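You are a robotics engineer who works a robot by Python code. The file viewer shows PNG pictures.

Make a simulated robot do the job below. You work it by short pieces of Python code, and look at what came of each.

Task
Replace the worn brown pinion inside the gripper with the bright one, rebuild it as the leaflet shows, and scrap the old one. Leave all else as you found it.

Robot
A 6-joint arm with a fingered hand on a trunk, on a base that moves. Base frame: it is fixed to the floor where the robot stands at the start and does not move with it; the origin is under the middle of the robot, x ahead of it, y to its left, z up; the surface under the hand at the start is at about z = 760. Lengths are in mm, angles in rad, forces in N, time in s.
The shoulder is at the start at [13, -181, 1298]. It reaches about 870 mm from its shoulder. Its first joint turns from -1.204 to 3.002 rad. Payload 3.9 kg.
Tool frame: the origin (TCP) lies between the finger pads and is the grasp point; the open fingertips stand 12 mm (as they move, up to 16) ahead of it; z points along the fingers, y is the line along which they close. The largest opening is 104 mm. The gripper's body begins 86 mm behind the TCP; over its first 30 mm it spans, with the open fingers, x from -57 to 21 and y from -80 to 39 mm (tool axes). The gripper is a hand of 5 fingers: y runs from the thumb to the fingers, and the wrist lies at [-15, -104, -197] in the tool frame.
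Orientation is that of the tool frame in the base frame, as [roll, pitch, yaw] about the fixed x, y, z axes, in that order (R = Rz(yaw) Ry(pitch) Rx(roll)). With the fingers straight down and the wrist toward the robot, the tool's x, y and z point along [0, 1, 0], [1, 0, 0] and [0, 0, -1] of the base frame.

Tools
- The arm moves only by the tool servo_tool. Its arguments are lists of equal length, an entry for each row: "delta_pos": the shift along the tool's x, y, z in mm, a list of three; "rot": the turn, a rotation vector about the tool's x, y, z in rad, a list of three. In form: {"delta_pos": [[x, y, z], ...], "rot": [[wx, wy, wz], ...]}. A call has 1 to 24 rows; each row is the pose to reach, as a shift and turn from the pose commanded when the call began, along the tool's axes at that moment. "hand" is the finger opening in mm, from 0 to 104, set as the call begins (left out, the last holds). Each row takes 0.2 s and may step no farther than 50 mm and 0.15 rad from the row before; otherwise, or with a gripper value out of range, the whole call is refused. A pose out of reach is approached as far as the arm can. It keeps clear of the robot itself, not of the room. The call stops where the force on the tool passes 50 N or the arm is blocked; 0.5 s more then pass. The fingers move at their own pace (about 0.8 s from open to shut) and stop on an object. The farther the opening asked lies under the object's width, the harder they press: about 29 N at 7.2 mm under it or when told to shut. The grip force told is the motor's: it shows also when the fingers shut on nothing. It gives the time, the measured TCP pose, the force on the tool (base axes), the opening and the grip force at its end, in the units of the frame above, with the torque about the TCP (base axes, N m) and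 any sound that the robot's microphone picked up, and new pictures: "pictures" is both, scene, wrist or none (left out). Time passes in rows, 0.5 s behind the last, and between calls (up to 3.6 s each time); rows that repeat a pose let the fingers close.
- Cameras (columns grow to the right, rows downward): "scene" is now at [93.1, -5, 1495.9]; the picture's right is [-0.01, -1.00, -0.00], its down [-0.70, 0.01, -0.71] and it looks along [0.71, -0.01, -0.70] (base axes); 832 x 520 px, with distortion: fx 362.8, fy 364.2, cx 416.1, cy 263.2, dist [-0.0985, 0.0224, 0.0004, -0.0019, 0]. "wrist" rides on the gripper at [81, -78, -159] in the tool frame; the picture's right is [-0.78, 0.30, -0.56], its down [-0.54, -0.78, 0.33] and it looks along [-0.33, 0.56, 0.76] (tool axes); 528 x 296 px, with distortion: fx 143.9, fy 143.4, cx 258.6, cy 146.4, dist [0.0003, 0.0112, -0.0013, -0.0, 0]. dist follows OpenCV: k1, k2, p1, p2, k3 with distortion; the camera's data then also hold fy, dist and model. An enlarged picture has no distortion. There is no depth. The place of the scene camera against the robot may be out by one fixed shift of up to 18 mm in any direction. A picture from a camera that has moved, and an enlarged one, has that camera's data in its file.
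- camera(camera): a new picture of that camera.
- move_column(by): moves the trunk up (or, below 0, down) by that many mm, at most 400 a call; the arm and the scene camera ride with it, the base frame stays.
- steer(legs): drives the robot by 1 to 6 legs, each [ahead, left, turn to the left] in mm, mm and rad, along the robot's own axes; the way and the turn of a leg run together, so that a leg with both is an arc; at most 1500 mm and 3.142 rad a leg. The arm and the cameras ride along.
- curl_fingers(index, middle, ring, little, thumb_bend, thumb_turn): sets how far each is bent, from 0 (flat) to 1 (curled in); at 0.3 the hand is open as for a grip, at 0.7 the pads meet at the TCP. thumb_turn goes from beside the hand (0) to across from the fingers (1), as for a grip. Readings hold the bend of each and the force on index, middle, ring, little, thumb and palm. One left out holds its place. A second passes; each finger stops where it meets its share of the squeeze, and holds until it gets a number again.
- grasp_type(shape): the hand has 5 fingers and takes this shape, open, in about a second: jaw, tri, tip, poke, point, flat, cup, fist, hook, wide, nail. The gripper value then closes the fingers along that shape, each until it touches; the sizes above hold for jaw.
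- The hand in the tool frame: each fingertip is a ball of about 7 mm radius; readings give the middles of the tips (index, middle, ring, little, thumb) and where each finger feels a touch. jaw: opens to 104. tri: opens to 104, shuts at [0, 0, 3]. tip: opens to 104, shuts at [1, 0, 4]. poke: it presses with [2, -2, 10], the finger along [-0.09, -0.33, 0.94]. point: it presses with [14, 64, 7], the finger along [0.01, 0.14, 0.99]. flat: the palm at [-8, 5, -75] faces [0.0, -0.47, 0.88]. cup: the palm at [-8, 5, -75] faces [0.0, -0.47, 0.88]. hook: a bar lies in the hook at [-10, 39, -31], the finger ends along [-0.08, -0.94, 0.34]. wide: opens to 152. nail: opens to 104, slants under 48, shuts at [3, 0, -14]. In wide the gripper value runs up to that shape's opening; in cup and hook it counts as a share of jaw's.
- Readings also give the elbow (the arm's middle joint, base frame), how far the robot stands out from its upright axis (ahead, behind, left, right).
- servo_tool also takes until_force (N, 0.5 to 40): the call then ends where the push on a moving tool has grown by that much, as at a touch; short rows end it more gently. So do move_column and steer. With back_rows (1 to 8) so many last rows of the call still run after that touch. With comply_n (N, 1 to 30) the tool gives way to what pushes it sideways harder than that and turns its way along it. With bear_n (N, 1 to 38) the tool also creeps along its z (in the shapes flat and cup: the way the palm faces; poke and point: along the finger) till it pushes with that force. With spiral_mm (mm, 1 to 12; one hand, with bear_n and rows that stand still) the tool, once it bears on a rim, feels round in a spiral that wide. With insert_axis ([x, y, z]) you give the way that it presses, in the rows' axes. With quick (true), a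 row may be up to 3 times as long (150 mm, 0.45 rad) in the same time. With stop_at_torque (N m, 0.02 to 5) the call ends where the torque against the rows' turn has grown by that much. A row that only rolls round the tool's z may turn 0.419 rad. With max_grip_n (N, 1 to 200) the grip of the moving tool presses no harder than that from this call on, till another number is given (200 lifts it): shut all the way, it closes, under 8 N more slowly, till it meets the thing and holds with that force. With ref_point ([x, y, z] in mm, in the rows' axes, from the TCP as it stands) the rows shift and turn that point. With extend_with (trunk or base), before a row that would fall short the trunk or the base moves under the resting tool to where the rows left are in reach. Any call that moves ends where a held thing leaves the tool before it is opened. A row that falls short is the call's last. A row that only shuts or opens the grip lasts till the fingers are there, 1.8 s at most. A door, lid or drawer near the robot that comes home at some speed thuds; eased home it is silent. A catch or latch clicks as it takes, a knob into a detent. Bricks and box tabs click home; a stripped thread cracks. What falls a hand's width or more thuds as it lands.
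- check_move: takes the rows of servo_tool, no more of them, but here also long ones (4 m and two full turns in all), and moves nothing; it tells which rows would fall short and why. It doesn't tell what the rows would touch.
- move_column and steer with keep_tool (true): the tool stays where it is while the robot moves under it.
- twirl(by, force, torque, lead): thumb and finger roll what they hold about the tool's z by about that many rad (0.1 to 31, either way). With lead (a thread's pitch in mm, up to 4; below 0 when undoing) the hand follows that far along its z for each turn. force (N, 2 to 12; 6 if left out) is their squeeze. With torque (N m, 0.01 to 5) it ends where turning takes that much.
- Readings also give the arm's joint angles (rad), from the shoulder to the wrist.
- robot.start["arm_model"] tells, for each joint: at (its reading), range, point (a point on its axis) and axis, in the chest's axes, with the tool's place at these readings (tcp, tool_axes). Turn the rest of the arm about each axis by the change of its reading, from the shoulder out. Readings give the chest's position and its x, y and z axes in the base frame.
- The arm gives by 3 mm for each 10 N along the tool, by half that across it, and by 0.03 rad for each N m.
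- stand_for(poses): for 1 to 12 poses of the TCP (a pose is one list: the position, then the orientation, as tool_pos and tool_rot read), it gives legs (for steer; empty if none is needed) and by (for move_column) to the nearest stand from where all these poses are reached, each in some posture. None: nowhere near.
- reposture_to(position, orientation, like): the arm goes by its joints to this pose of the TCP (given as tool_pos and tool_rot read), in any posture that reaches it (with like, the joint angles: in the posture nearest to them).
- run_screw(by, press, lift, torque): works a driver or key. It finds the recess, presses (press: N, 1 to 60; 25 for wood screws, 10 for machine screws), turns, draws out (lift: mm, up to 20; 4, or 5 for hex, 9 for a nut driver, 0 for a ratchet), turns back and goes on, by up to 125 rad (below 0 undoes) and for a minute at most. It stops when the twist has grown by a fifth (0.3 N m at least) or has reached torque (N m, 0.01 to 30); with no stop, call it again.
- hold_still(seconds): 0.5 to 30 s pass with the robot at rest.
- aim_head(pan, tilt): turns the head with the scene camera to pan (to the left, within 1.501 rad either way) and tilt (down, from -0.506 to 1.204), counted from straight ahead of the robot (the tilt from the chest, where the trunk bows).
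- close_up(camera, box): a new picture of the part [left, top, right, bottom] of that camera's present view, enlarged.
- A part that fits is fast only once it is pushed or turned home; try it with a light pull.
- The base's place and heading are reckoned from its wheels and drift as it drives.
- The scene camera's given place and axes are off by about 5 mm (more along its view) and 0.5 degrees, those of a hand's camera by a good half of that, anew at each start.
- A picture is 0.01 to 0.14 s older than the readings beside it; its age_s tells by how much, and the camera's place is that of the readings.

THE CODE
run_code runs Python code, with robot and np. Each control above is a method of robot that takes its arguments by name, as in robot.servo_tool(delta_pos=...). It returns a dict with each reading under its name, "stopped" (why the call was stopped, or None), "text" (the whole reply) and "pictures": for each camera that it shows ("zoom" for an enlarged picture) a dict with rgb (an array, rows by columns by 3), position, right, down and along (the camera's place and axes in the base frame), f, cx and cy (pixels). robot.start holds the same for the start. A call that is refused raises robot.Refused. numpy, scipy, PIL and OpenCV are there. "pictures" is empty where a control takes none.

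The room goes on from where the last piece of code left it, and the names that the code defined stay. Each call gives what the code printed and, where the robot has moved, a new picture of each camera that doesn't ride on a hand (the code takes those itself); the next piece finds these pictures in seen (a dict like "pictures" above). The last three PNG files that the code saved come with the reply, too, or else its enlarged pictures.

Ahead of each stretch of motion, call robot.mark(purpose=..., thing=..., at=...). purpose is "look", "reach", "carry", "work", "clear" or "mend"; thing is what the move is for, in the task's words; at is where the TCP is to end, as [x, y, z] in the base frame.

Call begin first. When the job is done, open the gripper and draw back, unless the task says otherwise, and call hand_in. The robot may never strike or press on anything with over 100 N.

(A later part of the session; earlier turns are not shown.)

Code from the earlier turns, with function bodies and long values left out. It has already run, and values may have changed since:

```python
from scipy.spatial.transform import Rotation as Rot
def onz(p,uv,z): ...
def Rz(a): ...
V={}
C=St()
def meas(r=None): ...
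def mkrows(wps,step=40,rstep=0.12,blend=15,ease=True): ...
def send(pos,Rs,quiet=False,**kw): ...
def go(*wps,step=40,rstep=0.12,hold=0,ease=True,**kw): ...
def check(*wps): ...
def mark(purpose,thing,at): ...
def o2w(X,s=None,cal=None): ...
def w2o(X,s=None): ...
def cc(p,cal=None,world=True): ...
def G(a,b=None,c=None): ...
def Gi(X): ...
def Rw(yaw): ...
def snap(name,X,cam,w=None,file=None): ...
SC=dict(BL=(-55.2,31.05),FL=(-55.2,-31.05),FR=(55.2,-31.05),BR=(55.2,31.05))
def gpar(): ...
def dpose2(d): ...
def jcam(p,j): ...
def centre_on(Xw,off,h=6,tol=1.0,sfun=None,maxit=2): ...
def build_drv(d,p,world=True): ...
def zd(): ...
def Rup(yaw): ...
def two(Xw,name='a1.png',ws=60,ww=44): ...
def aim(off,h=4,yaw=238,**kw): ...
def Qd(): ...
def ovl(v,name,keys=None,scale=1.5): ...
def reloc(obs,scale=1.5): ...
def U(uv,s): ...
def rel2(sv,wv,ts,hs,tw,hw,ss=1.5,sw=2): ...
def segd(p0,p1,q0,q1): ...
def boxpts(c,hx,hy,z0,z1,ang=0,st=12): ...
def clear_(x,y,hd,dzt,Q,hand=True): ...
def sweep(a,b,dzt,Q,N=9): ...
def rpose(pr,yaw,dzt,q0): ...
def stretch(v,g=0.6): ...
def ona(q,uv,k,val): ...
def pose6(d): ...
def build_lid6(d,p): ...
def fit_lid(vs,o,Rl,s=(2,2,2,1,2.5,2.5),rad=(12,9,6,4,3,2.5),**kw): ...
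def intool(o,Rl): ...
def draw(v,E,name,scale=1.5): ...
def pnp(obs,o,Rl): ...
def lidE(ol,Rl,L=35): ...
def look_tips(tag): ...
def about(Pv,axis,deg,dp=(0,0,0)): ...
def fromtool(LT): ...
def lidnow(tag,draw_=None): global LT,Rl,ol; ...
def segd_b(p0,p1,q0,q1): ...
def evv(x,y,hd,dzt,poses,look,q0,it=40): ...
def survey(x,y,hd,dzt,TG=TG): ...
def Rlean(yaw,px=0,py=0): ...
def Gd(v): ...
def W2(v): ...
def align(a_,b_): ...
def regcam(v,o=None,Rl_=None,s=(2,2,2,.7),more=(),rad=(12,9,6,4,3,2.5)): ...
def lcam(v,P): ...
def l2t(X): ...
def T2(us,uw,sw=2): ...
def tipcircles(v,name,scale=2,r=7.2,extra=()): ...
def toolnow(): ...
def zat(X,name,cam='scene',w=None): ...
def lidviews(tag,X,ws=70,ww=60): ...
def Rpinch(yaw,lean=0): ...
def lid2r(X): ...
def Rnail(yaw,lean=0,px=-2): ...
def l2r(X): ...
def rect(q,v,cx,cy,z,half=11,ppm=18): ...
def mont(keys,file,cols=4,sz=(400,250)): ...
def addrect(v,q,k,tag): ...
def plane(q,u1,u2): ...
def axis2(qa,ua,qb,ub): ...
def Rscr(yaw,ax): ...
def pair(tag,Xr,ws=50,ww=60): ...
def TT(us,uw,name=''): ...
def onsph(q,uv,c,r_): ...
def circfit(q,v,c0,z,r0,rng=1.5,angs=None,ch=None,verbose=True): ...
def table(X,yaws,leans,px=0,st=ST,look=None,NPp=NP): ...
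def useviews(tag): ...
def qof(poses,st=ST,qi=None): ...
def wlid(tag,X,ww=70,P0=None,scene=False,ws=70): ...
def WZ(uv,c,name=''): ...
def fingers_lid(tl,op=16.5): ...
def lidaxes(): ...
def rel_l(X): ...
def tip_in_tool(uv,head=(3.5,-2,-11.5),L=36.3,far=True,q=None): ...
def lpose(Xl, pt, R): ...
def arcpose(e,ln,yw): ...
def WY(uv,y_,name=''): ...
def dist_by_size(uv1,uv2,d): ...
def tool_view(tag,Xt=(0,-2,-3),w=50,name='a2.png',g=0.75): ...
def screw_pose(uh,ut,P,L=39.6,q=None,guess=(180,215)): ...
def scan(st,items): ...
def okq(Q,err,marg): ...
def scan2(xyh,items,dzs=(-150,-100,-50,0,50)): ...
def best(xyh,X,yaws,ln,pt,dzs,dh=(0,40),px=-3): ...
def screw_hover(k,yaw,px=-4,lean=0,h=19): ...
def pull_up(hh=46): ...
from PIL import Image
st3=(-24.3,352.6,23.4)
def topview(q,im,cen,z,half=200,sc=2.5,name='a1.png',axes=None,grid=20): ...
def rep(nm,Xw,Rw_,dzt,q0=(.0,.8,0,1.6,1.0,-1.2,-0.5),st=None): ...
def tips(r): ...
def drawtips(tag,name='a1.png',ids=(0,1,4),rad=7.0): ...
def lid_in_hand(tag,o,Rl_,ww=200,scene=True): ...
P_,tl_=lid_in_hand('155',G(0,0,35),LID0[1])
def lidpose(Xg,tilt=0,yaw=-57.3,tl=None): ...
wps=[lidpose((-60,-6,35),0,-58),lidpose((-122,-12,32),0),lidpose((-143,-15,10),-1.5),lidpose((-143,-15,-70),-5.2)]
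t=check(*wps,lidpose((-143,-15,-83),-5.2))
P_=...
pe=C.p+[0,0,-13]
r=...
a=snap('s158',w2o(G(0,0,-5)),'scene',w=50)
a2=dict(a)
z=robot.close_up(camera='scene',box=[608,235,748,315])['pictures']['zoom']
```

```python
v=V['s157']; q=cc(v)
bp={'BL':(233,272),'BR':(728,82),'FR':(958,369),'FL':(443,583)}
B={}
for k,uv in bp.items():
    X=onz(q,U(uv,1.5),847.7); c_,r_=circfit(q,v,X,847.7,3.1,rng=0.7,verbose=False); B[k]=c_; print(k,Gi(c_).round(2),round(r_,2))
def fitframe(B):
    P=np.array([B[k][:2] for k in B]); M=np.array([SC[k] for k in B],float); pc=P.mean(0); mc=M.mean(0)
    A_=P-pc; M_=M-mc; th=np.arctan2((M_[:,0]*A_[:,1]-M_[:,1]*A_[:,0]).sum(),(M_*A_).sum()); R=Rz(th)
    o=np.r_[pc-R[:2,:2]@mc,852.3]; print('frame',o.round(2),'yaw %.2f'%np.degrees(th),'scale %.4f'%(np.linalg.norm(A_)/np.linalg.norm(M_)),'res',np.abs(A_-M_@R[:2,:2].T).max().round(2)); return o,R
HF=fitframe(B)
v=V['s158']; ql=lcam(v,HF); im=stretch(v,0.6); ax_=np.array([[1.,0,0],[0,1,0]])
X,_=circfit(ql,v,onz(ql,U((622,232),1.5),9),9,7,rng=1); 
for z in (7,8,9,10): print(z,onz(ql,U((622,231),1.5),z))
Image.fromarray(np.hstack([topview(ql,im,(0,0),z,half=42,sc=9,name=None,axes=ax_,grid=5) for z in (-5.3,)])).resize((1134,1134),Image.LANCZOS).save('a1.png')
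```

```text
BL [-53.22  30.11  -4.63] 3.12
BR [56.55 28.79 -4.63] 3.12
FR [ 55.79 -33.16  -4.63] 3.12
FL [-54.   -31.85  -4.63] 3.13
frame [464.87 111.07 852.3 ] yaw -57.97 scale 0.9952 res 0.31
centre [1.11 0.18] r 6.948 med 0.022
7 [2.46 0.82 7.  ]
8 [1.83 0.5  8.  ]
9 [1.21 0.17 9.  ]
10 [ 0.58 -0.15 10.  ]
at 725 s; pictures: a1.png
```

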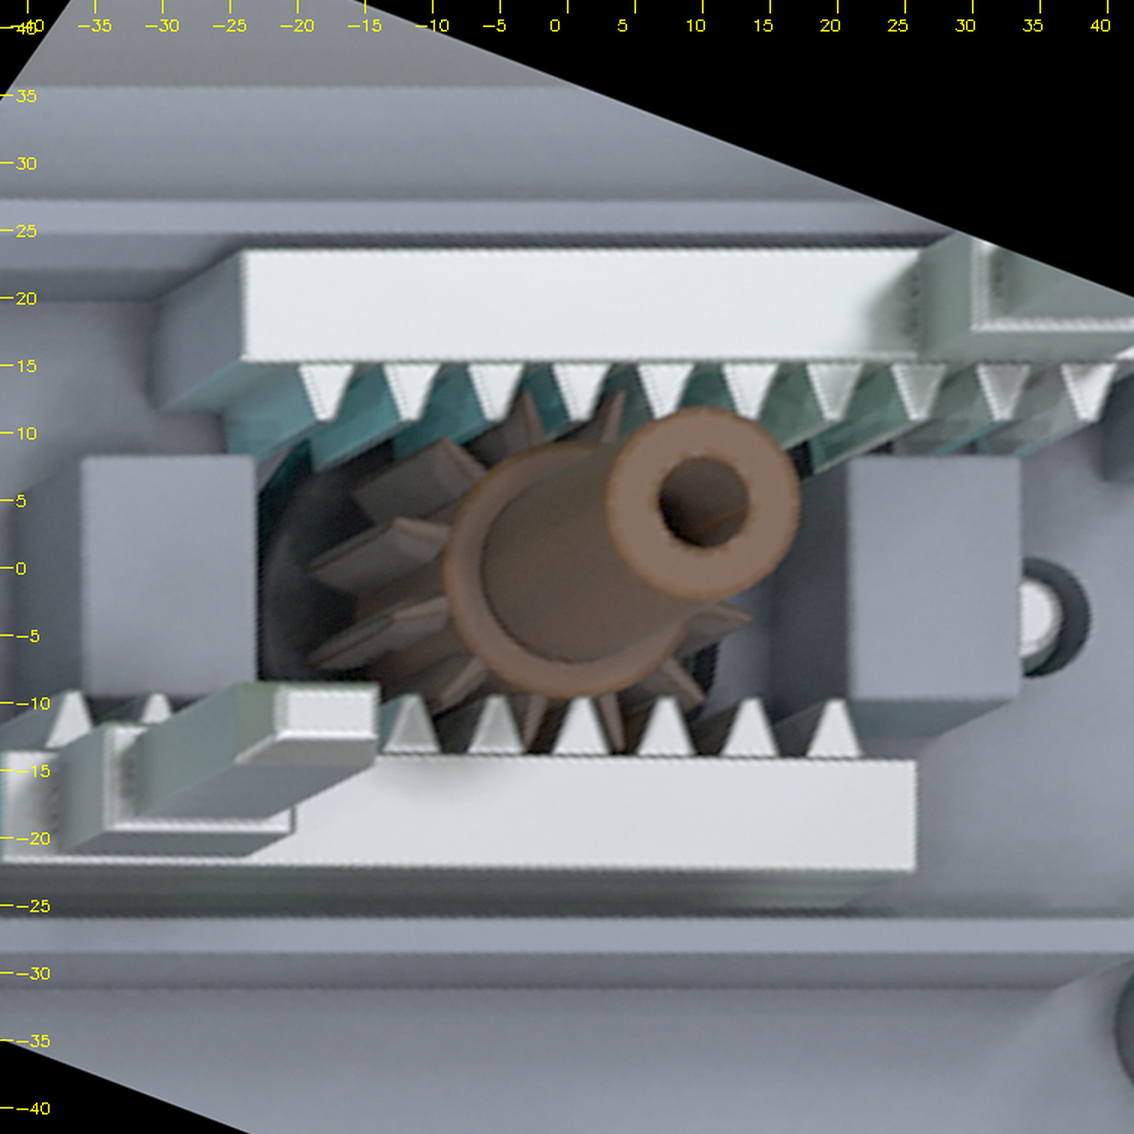

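```python
def H(a,b,c): return HF[0]+HF[1]@np.array([a,b,c],float)
def tab(nm,X,yaws,dzts,dzs=(0,40),lean=0,px=0,st=None):
    st=st3 if st is None else st
    for dzt in dzts:
        out=[]
        for y_ in yaws:
            ps=[(np.array(X,float)+[0,0,dz],Rlean(y_,px,lean)) for dz in dzs]
            qi=np.array([[.3,.5,0,1.5,.5,-1.2,-np.radians(y_-st[2]-100)*.8]]*len(dzs))
            Q,err,marg,sv,vis,el=evv(*st,dzt,ps,[np.array(X)-[0,0,5]]*len(dzs),qi,it=60)
            ok=okq(Q,err,marg).all()
            cl=min(list(clear_(*st,dzt,Q[0],hand=False).values())+[99]) if ok else 0
            out.append('%d:%s'%(y_,'s%d/v%d/c%d'%(sv.min(),vis[0],cl) if ok else '--'))
        print(nm,dzt,' '.join(out))
tab('new',(748.8,280.5,794),(80,90,100,110),(-90,-60,-30,0))
tab('shaft',H(0,0,8),(124,139,154,169,184),(-60,-30,0,48))
tab('park',(680,140,786),(90,105,120),(-60,0,48))
```

```text
new -90 80:s57/v-19/c18 90:s61/v-4/c23 100:s60/v10/c34 110:s53/v25/c48
new -60 80:-- 90:s36/v-6/c52 100:s35/v8/c62 110:s25/v15/c79
new -30 80:-- 90:-- 100:-- 110:--
new 0 80:-- 90:-- 100:-- 110:--
shaft -60 124:-- 139:-- 154:-- 169:-- 184:--
shaft -30 124:-- 139:-- 154:-- 169:-- 184:s28/v23/c83
shaft 0 124:-- 139:-- 154:-- 169:s25/v28/c83 184:s42/v23/c83
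shaft 48 124:s37/v10/c83 139:s37/v31/c83 154:s43/v29/c83 169:s50/v26/c83 184:s57/v22/c83
park -60 90:s90/v24/c16 105:s80/v14/c28 120:s67/v6/c42
park 0 90:s69/v18/c47 105:s57/v8/c45 120:s39/v0/c50
park 48 90:s36/v13/c47 105:-- 120:--
at 725 s; pictures: none, as the robot has not moved
```

```python
Ro=Rw(128)
hov=w2o(H(0,0,42))
p0=C.p+[0,0,30]; p1=w2o(G(-135,-12,25)); p2=w2o(G(-95,-8,48))
t=check((p0,),(p1,Rw(123)),(p2,Rw(124)),(hov,Ro))
if 'every row' in t:
    mark('reach','worn brown pinion',hov)
    r=go((p0,),(p1,Rw(123)),step=40,ease=False,quiet=True) if False else None
    pos,Rs=mkrows([(p0,),(p1,Rw(123)),(p2,Rw(124)),(hov,Ro)],38,0.12)
    r=send(pos[:2],Rs[:2],quiet=True) if False else None
    r=go((p0,),step=18,ease=False,quiet=True)
    r=go((p1,Rw(123)),(p2,Rw(124)),(hov,Ro),step=40,hand=32)
    print(r['fingertips'],r['joint angles'])
    pair('159',w2o(H(0,0,12)),ws=80,ww=130)
```

```text
every row is in reach
t 728.0 pos [476.9  98.  893.2] rpy [-179.85    0.23  126.17] F [-0.3, 0.2, -0.5] M [-0.03, -0.02, 0.01] w 31.4 gf 0.1 ff [0.1, 0.0, 0.0, 0.0, 0.1, 0.1] stop None
   > joints allow a turn about the tool's z of: [2.269, -1.745]
   > stops so far: 2
[[8.0, 22.7, 4.1], [-9.6, 23.0, 4.3], [-25.0, -7.8, -56.0], [-36.9, -7.7, -62.1], [0.0, -24.5, 2.9]] [-0.489, 1.044, 0.0, 1.958, 0.819, -0.661, 0.141]
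at 728 s; pictures: scene, a1.png, a2.png
```

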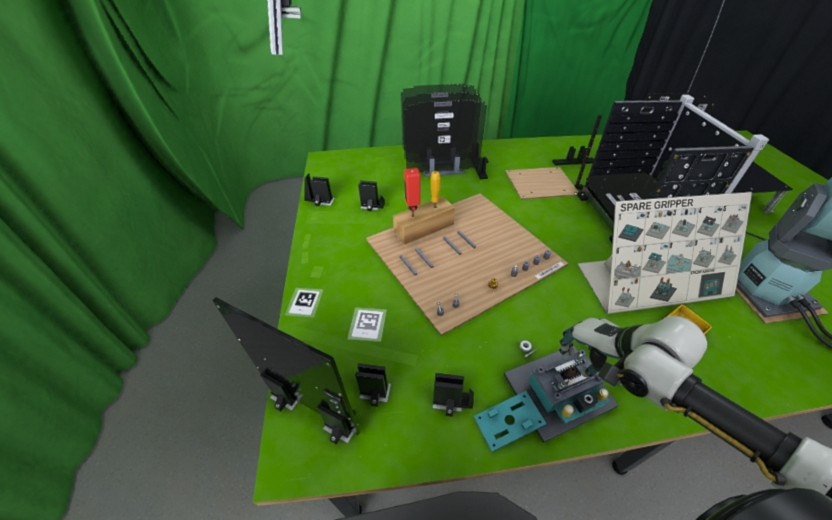

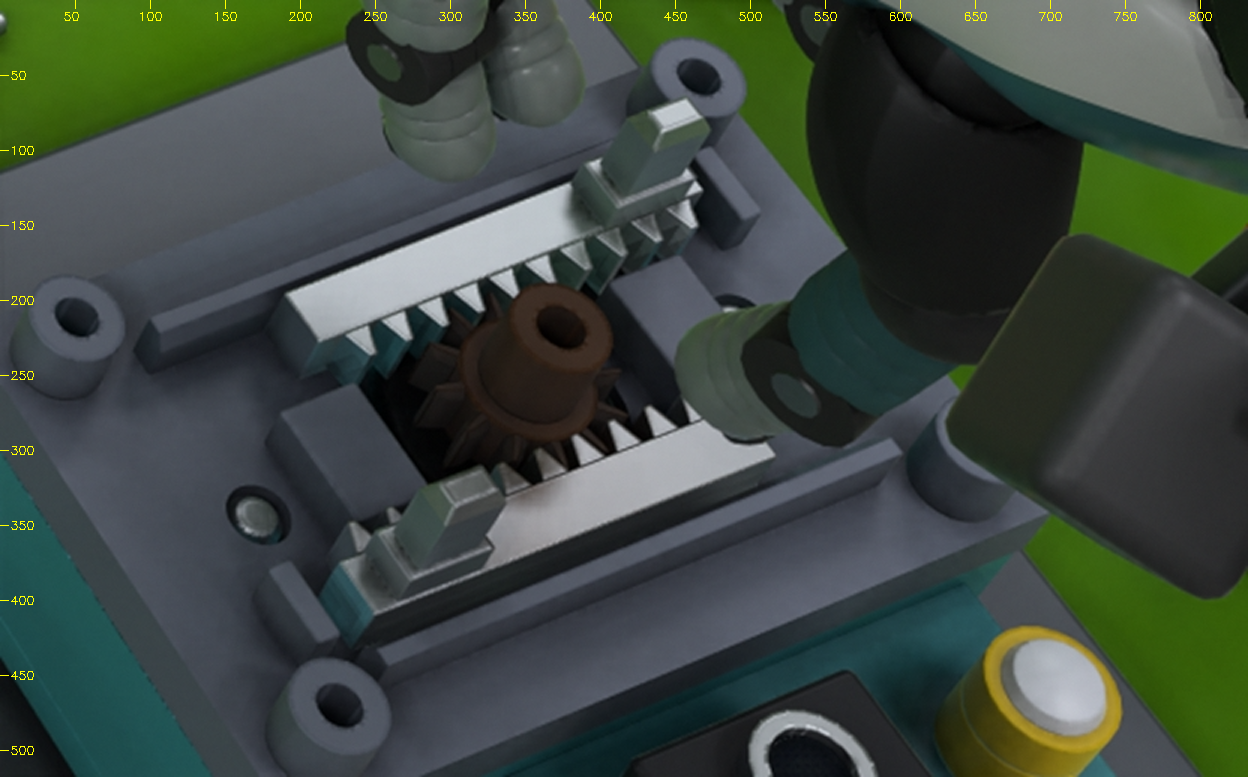

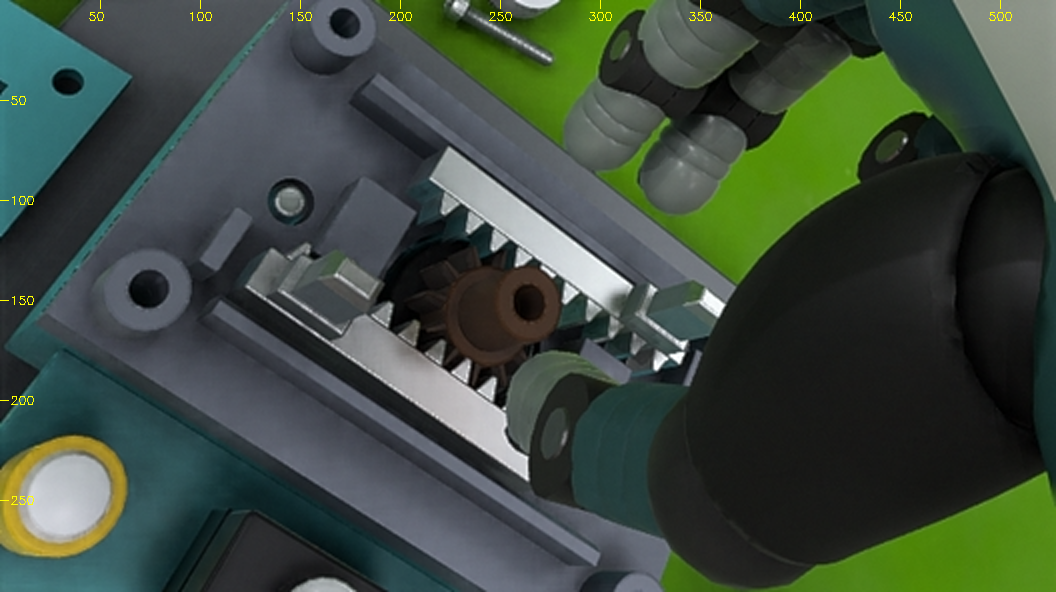

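```python
Xh=TT((561,327),(529,301),'hub top')
XF=TT((340,704),(148,288),'FL'); XB=TT((77,317),(346,21),'BL')
for z in (860,861,862,863): X=onz(C.qw,U((529,301),2),z); print(z,X.round(1),l2t(X).round(1))
cw,rw=circfit(C.qw,V['w159'],Xh,Xh[2],7,rng=0.8)
cs,rs=circfit(C.qs,V['s159'],Xh,Xh[2],7,rng=0.8)
print(meas()[0],C.tl[0],C.p)
```

```text
hub top [478.   95.9 862.7] tool [-1.6 -1.6 29.2] err 0.4
FL [423.6 128.1 847.8] tool [ 56.5 -26.5  44. ] err 0.2
BL [477.1 159.3 848.4] tool [50.2 35.1 43.4] err 0.6
860 [480.   95.5 860. ] [-3.1 -0.1 31.9]
861 [479.4  95.6 861. ] [-2.6 -0.5 30.9]
862 [478.8  95.8 862. ] [-2.2 -1.  29.9]
863 [478.2  95.9 863. ] [-1.7 -1.4 28.9]
centre [478.48  95.6 ] r 6.783 med 0.096
centre [477.82  95.74] r 6.700 med 0.093
[476.9  98.  893.2] [478.32  98.11 891.86] [477.72  96.3  894.3 ]
at 728 s; pictures: none, as the robot has not moved
```

```python
pe=C.p+C.R@np.array([-1.0,-2.0,29.0])
mark('reach','worn brown pinion',pe)
r=go((pe+[0,0,8],),step=14,hand=26,quiet=True)
r=go((pe,),step=4,until_force=3,ease=False)
print(r['fingertips'])
pair('160',w2o(H(0,0,6)),ws=60,ww=100); drawtips('160',name='a3.png')
```

```text
t 730.1 pos [476.2  97.1 864.8] rpy [-179.85    0.23  126.17] F [-0.4, -0.1, -1.2] M [-0.02, 0.0, 0.0] w 24.2 gf 0.1 ff [0.0, 0.0, 0.0, 0.0, 0.1, 0.0] stop None
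   > joints allow a turn about the tool's z of: [2.443, -1.745]
   > stops so far: 2
[[8.0, 20.2, 4.1], [-9.3, 20.6, 4.0], [-25.0, -7.8, -56.0], [-36.4, -8.2, -61.7], [1.0, -20.2, 3.1]]
at 730 s; pictures: scene, a1.png, a2.png, a3.png
```

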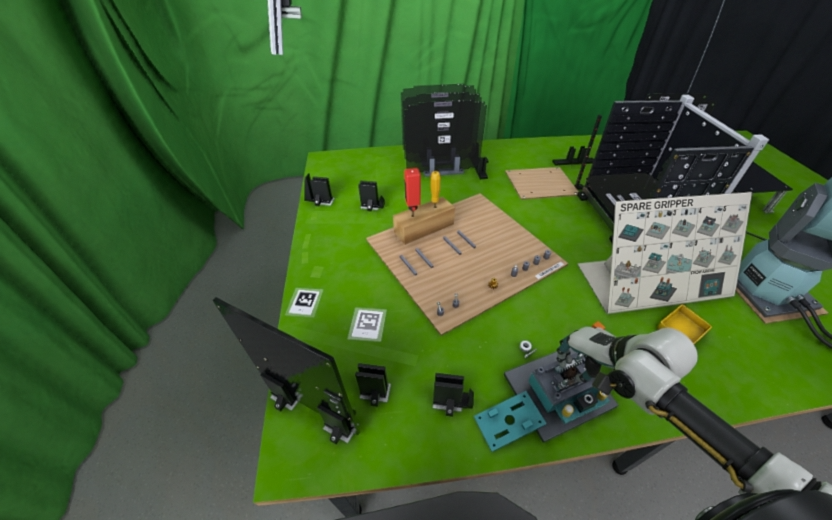

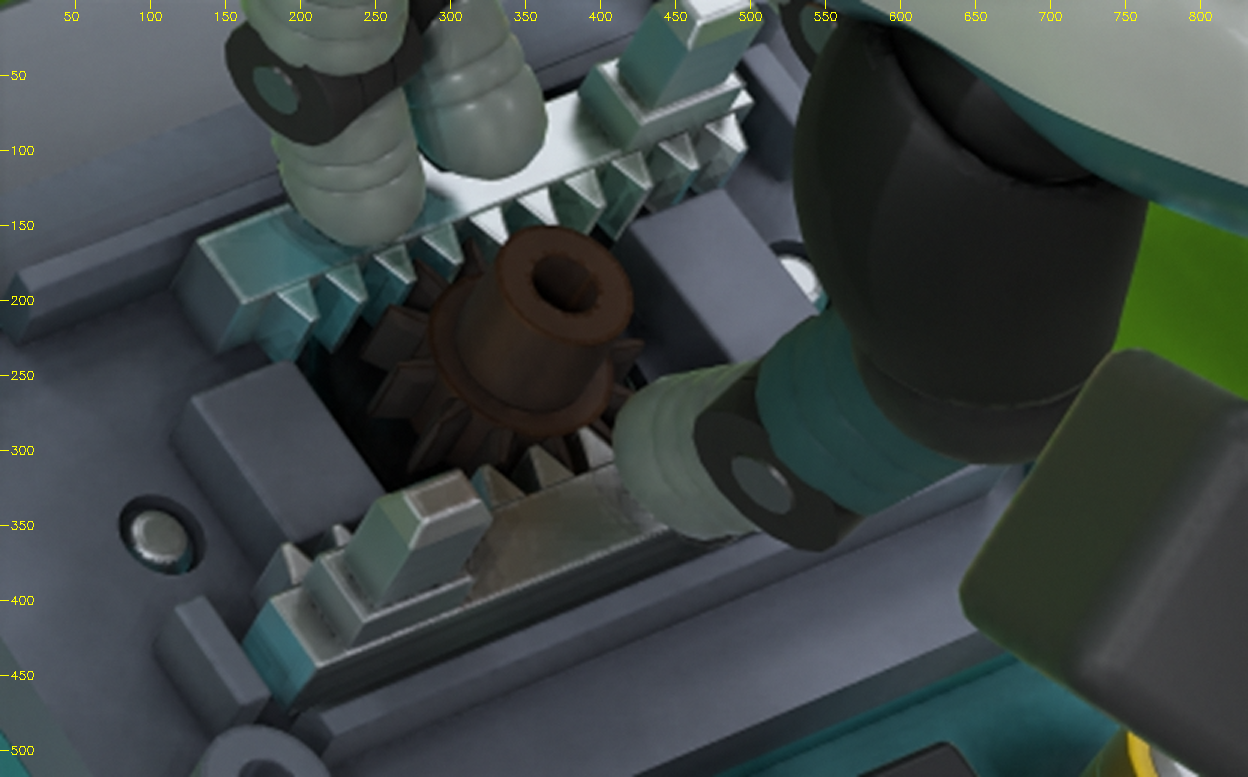

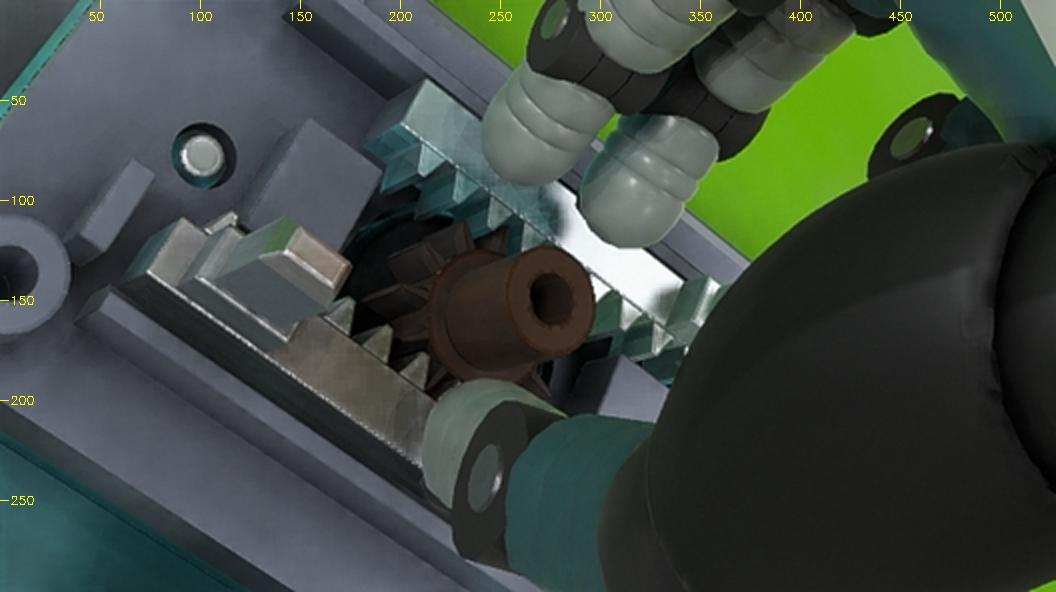

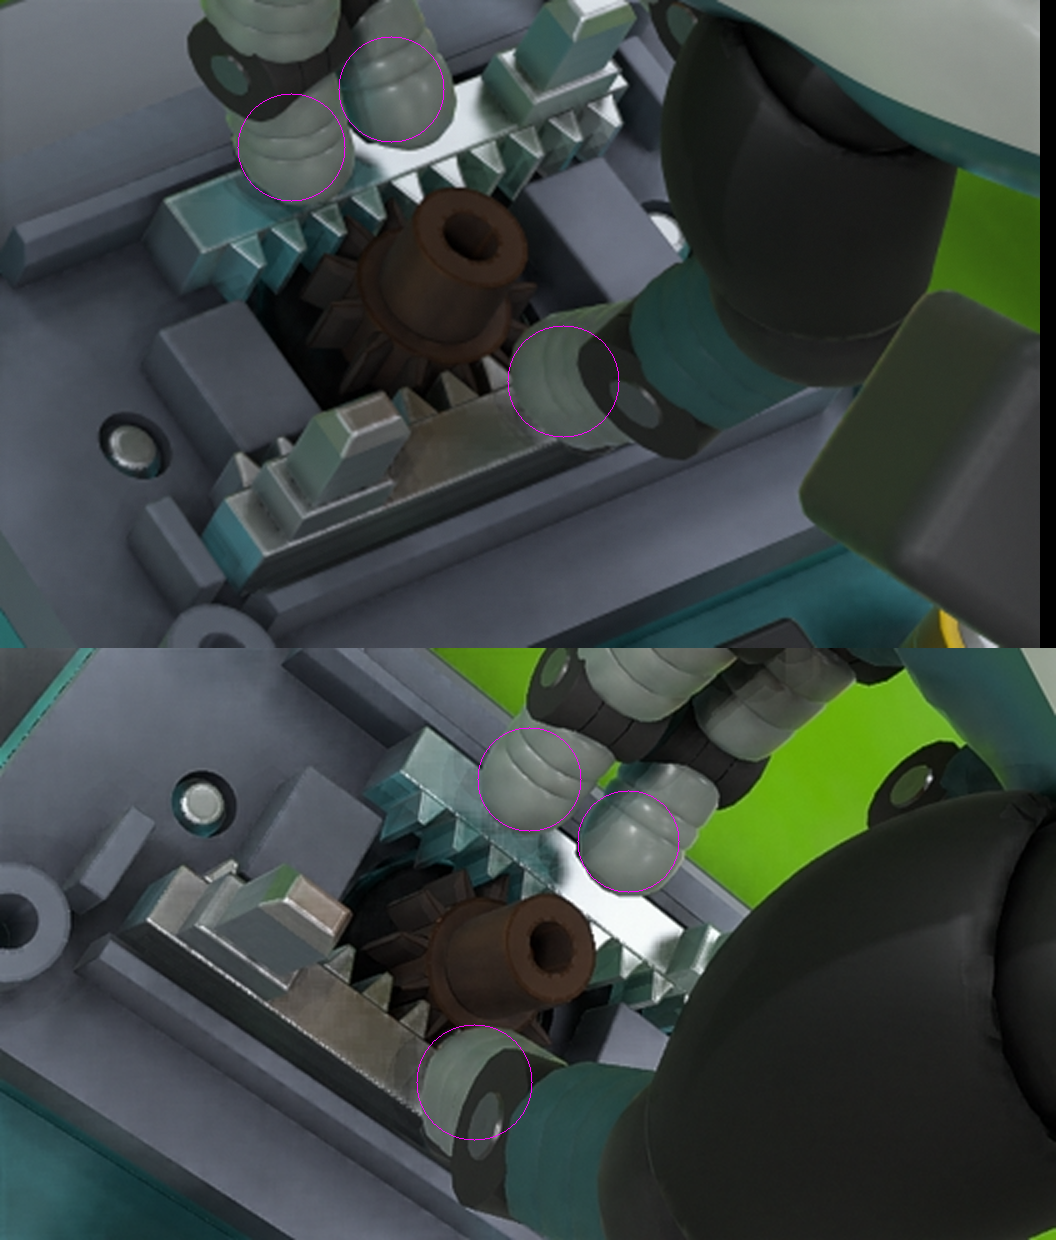

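```python
Xh=TT((565,283),(551,298),'hub top'); th=l2t(Xh)
d=th-np.array([-0.5,0.8,0.0]); print(d)
if np.abs(d).max()<3:
    pg=C.p+C.R@d
    mark('reach','worn brown pinion',pg)
    r=send([pg]*4,[C.R]*4,hand=0,max_grip_n=12)
    print(r['fingertips'])
    pair('161',w2o(H(0,0,6)),ws=60,ww=100)
```

```text
hub top [478.   95.7 862.3] tool [-1.8 -0.5  1.2] err 0.1
[-1.32 -1.3   1.21]
t 732.1 pos [476.1  95.1 864.2] rpy [-179.97    0.23  126.17] F [-0.2, -1.1, 0.3] M [0.04, 0.02, -0.02] w 4.5 gf 10.6 ff [5.5, 3.2, 0.0, 0.1, 9.1, 0.0] stop None
   > mean force: [-0.28, -0.41, 0.14]
   > touch: [[5.8, 6.1, 3.7], [-4.6, 5.1, 2.7], -, -, [-1.9, -4.6, 3.1]]
   > joints allow a turn about the tool's z of: [2.443, -1.745]
   > stops so far: 2
[[9.5, 8.9, 4.2], [-8.8, 9.9, 3.0], [-25.5, -6.0, -62.8], [-37.7, -7.1, -69.4], [0.0, -8.9, 3.1]]
at 732 s; pictures: scene, a1.png, a2.png
```

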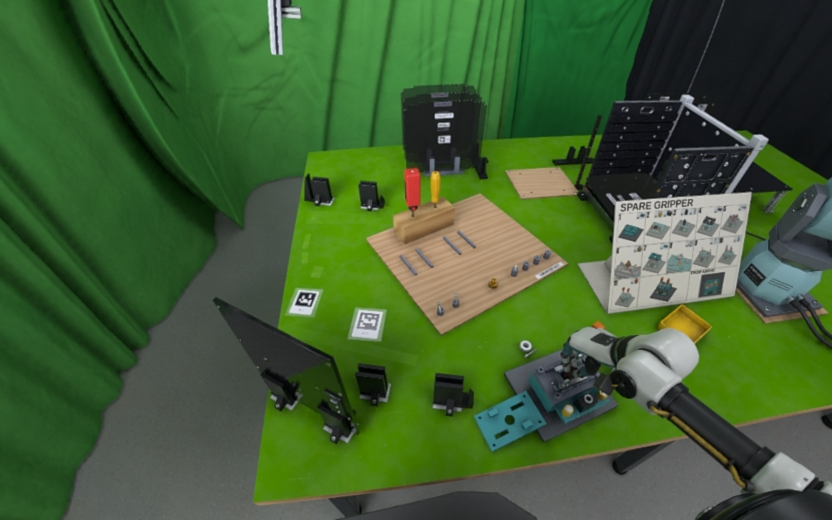

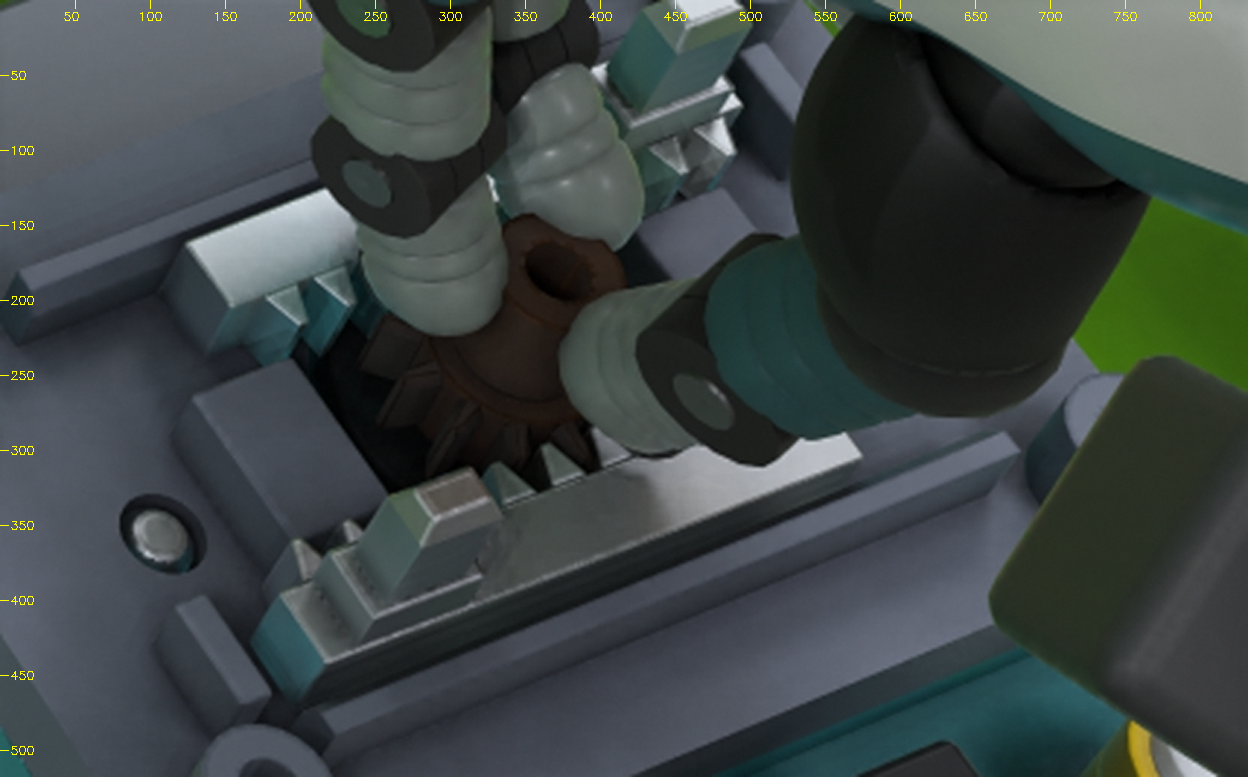

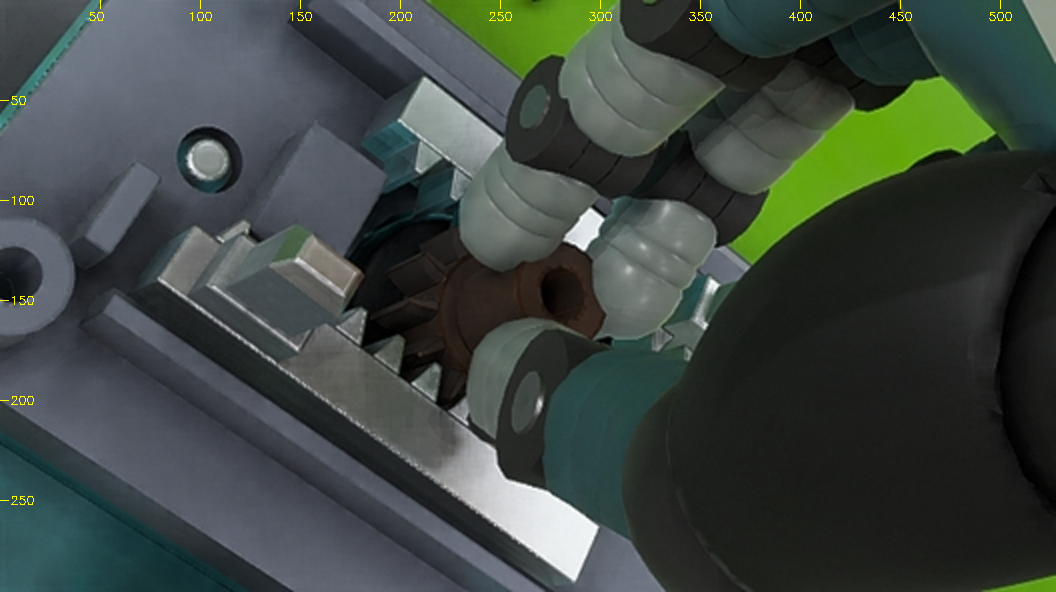

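```python
mark('carry','worn brown pinion',C.p+[0,0,50])
p0=C.p.copy()
r=send([p0+[0,0,z] for z in (1.5,4,7,10)],[C.R]*4,until_force=7)
pair('162',w2o(H(0,0,8)),ws=60,ww=100)
```

```text
t 733.3 pos [476.5  94.1 873.9] rpy [-179.97    0.23  126.17] F [-0.2, 0.3, -0.8] M [-0.01, 0.03, -0.01] w 4.5 gf 12.1 ff [8.2, 5.2, 0.1, 0.1, 10.8, 0.1] stop None
   > touch: [[6.3, 5.2, 4.5], [-4.7, 7.0, 2.8], -, -, [-1.0, -4.0, 3.2]]
   > joints allow a turn about the tool's z of: [2.443, -1.745]
   > stops so far: 2
at 733 s; pictures: scene, a1.png, a2.png
```

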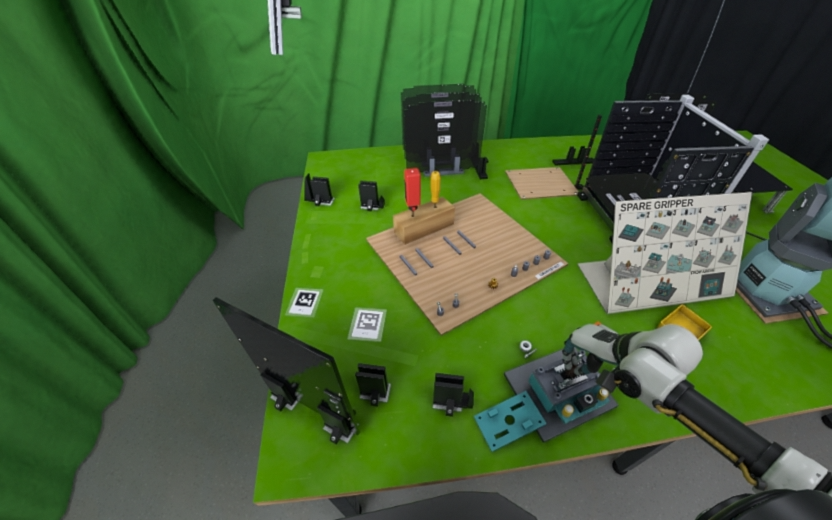

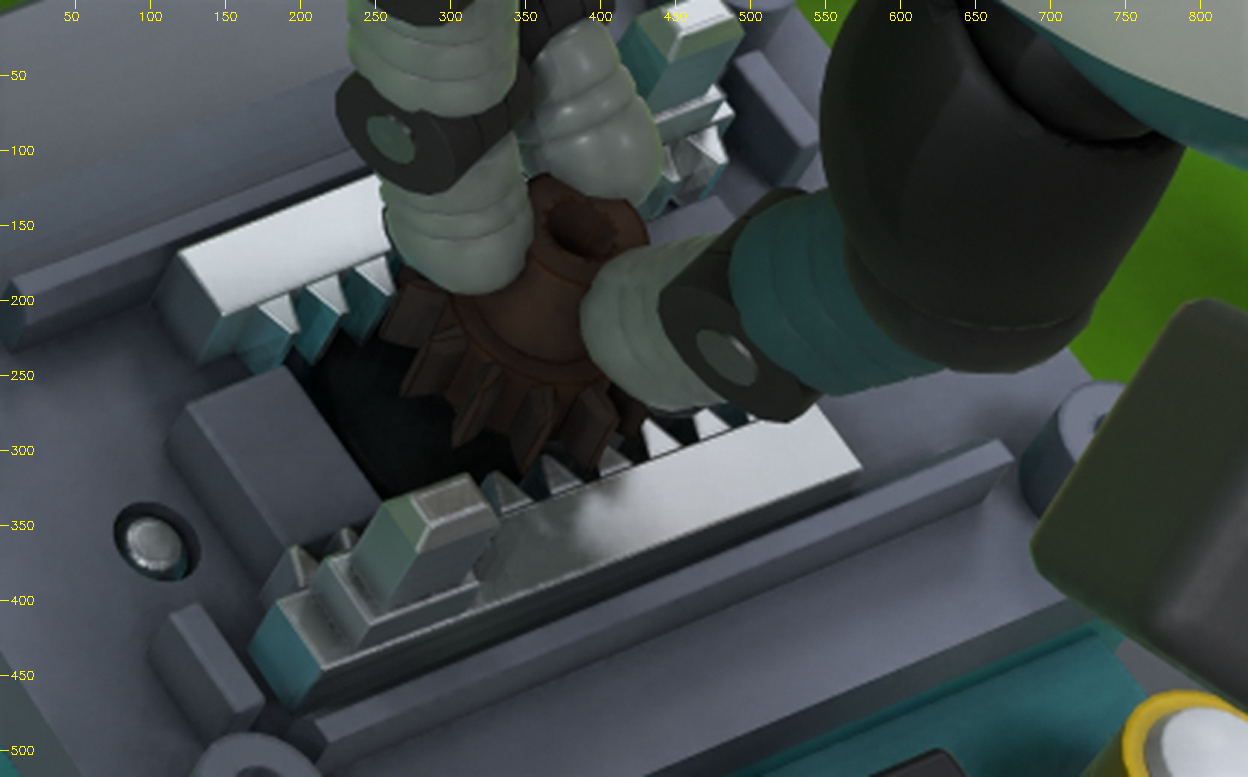

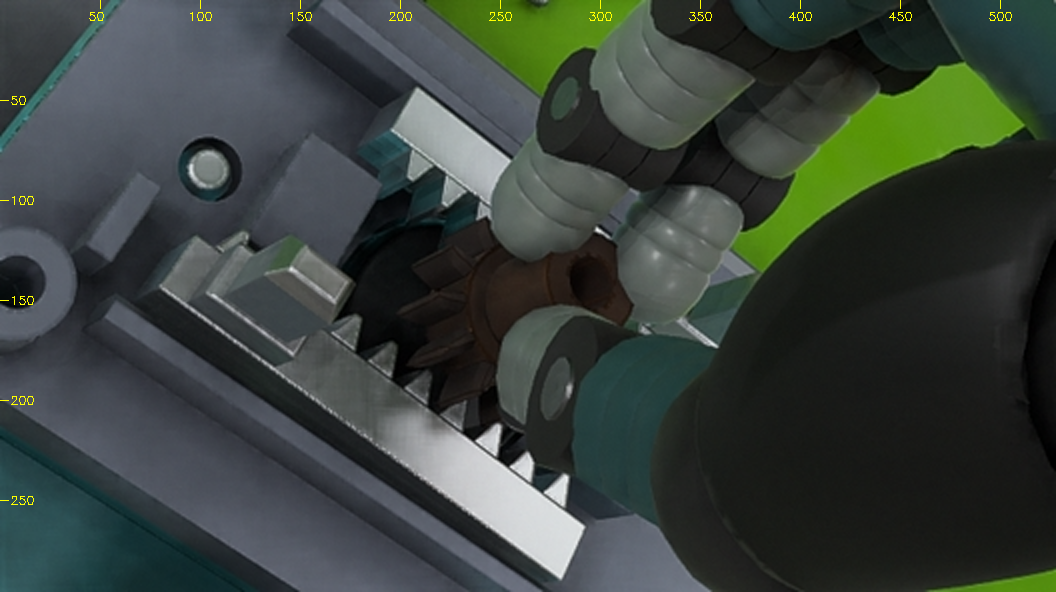

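```python
p0=C.p.copy()
r=send([p0+[0,0,z] for z in (4,9,16,26,36,42)],[C.R]*6)
pair('163',w2o(H(0,0,-5)),ws=60,ww=110)
for k,n_,s_ in (('s163','a1.png',1.5),('w163','a2.png',2)):
    a2=dict(V[k]); a2['rgb']=stretch(V[k],0.6); ovl(a2,n_,keys=['x'],scale=s_)
```

```text
t 735.1 pos [476.4  93.5 917.5] rpy [-179.97    0.23  126.17] F [-0.3, 0.2, -1.0] M [0.02, 0.0, 0.0] w 4.5 gf 11.9 ff [8.0, 5.7, 0.0, 0.0, 10.7, 0.0] stop None
   > touch: [[5.8, 5.0, 3.5], [-5.1, 7.5, 3.1], -, -, [-1.1, -3.7, 4.3]]
   > joints allow a turn about the tool's z of: [2.094, -0.175]
   > stops so far: 2
at 735 s; pictures: scene, a1.png, a2.png
```

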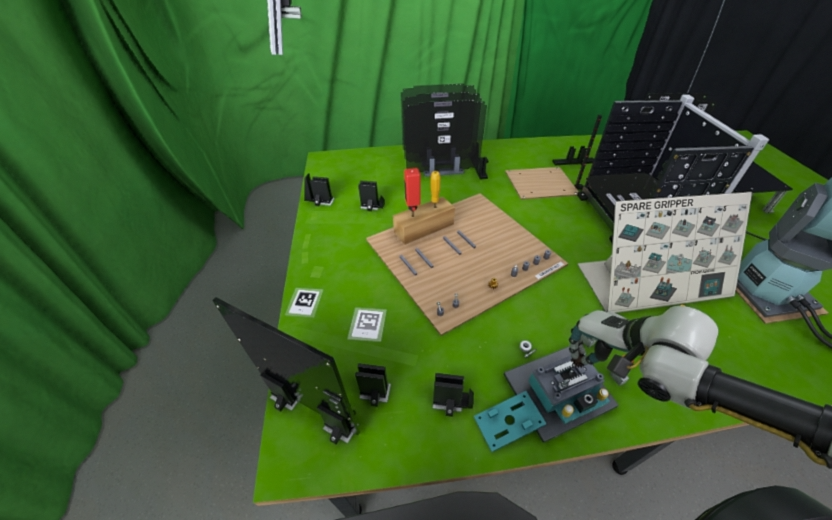

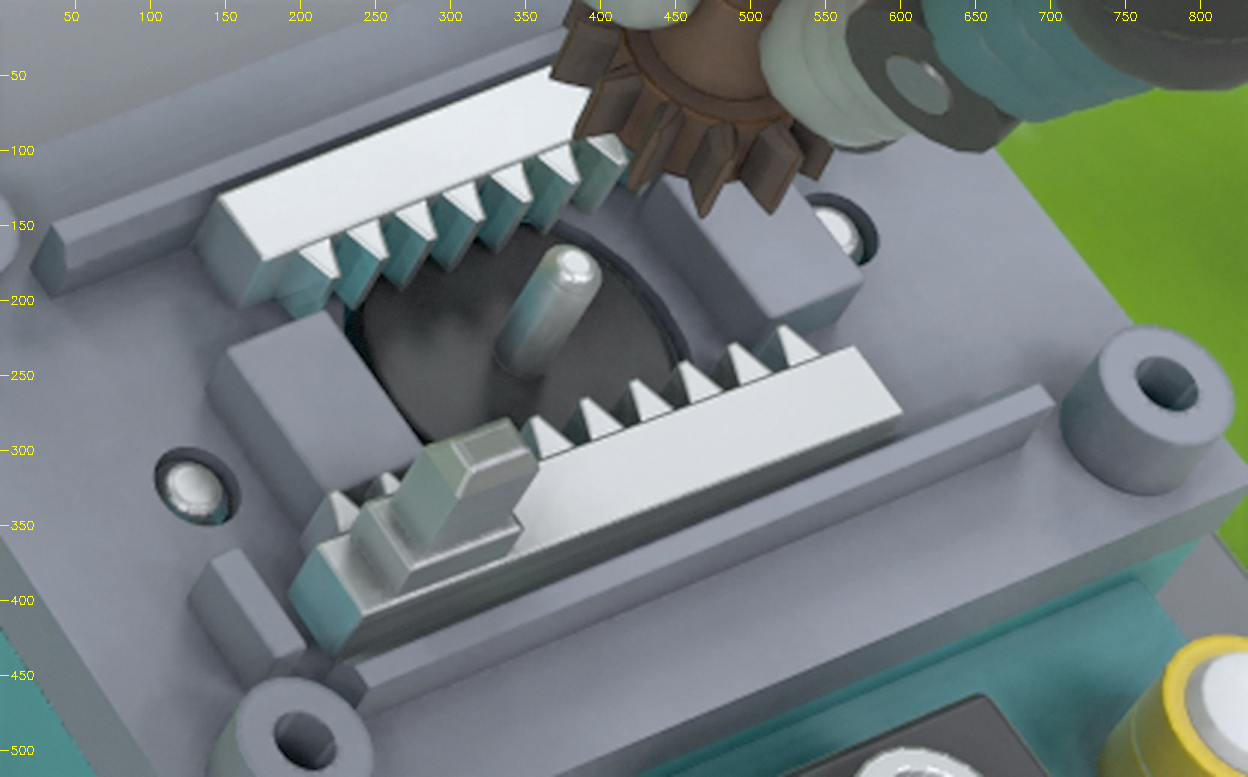

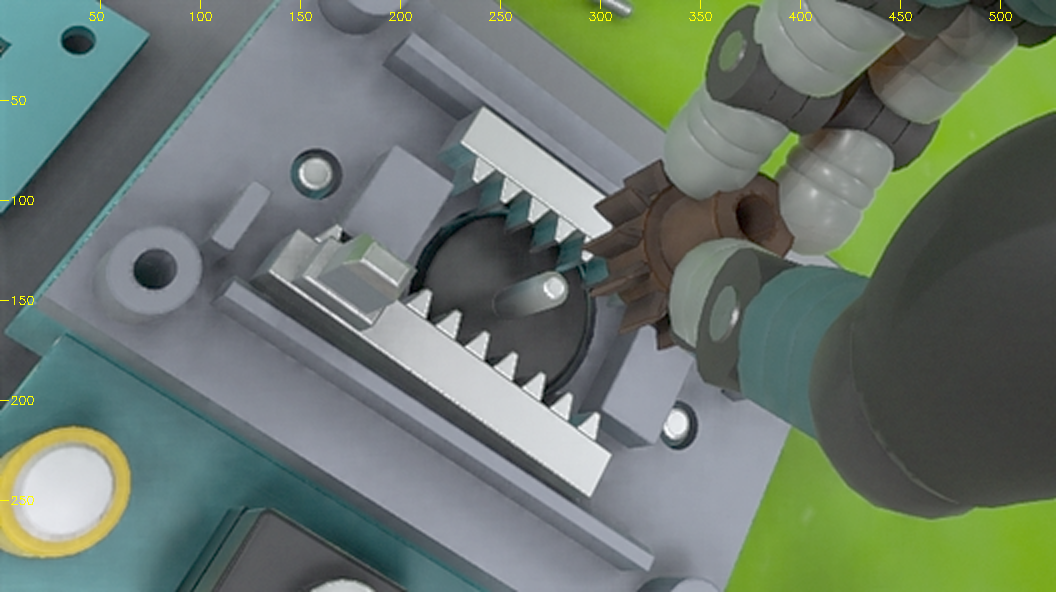

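```python
XS=TT((574,264),(554,288),'shaft top'); XSb=TT((524,352),(513,302),'shaft base')
XFL=TT((305,740),(155,269),'FL')
print('shaft in H',(o2w(XS)-HF[0])@HF[1],(o2w(XSb)-HF[0])@HF[1],(o2w(XFL)-HF[0])@HF[1])
ft=[((538,417),None),((586,399),(421,290)),((636,381),(456,311)),((685,362),(485,332)),((735,344),(513,353)),((784,326),(541,374))]
Xr=TT((784,326),(597,414),'front rack last tooth'); print((o2w(Xr)-HF[0])@HF[1])
Xr2=TT((853,346),(612,455),'front rack corner'); print((o2w(Xr2)-HF[0])@HF[1])
Xr3=TT((218,197),(483,107),'back rack corner'); print((o2w(Xr3)-HF[0])@HF[1])
v=V['s163']; ql=lcam(v,HF); im=stretch(v,0.6)
Image.fromarray(topview(ql,im,(0,0),-3.8,half=42,sc=9,name=None,axes=ax_,grid=5)).resize((1134,1134),Image.LANCZOS).save('a1.png')
PK=np.array([680,140,760.]); Rp=Rw(112); upk=w2o(PK+[0,0,27+113+14])
check((w2o(np.array([540,115,925.])),Rw(123)),(upk,Rp))
```

```text
shaft top [478.6  96.4 855.2] tool [ 1.3  1.  61.9] err 0.5
shaft base [479.2  96.1 835.6] tool [ 0.8  1.3 81.5] err 1.1
FL [423.7 128.4 847.8] tool [ 59.6 -24.5  69.1] err 0.5
shaft in H [0.35 0.83 2.92] [  0.96   1.18 -16.73] [-54.88 -30.61  -4.51]
front rack last tooth [479.   72.7 848.2] tool [-18.  -12.7  69. ] err 0.6
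[ 21.04 -10.77  -4.1 ]
front rack corner [479.8  64.4 844.8] tool [-25.1 -16.9  72.4] err 0.6
[ 28.57 -14.23  -7.47]
back rack corner [485.1 130.8 847.9] tool [25.3 26.5 69. ] err 0.6
[-26.11  23.68  -4.41]
every row is in reach
at 735 s; pictures: scene, a1.png
```

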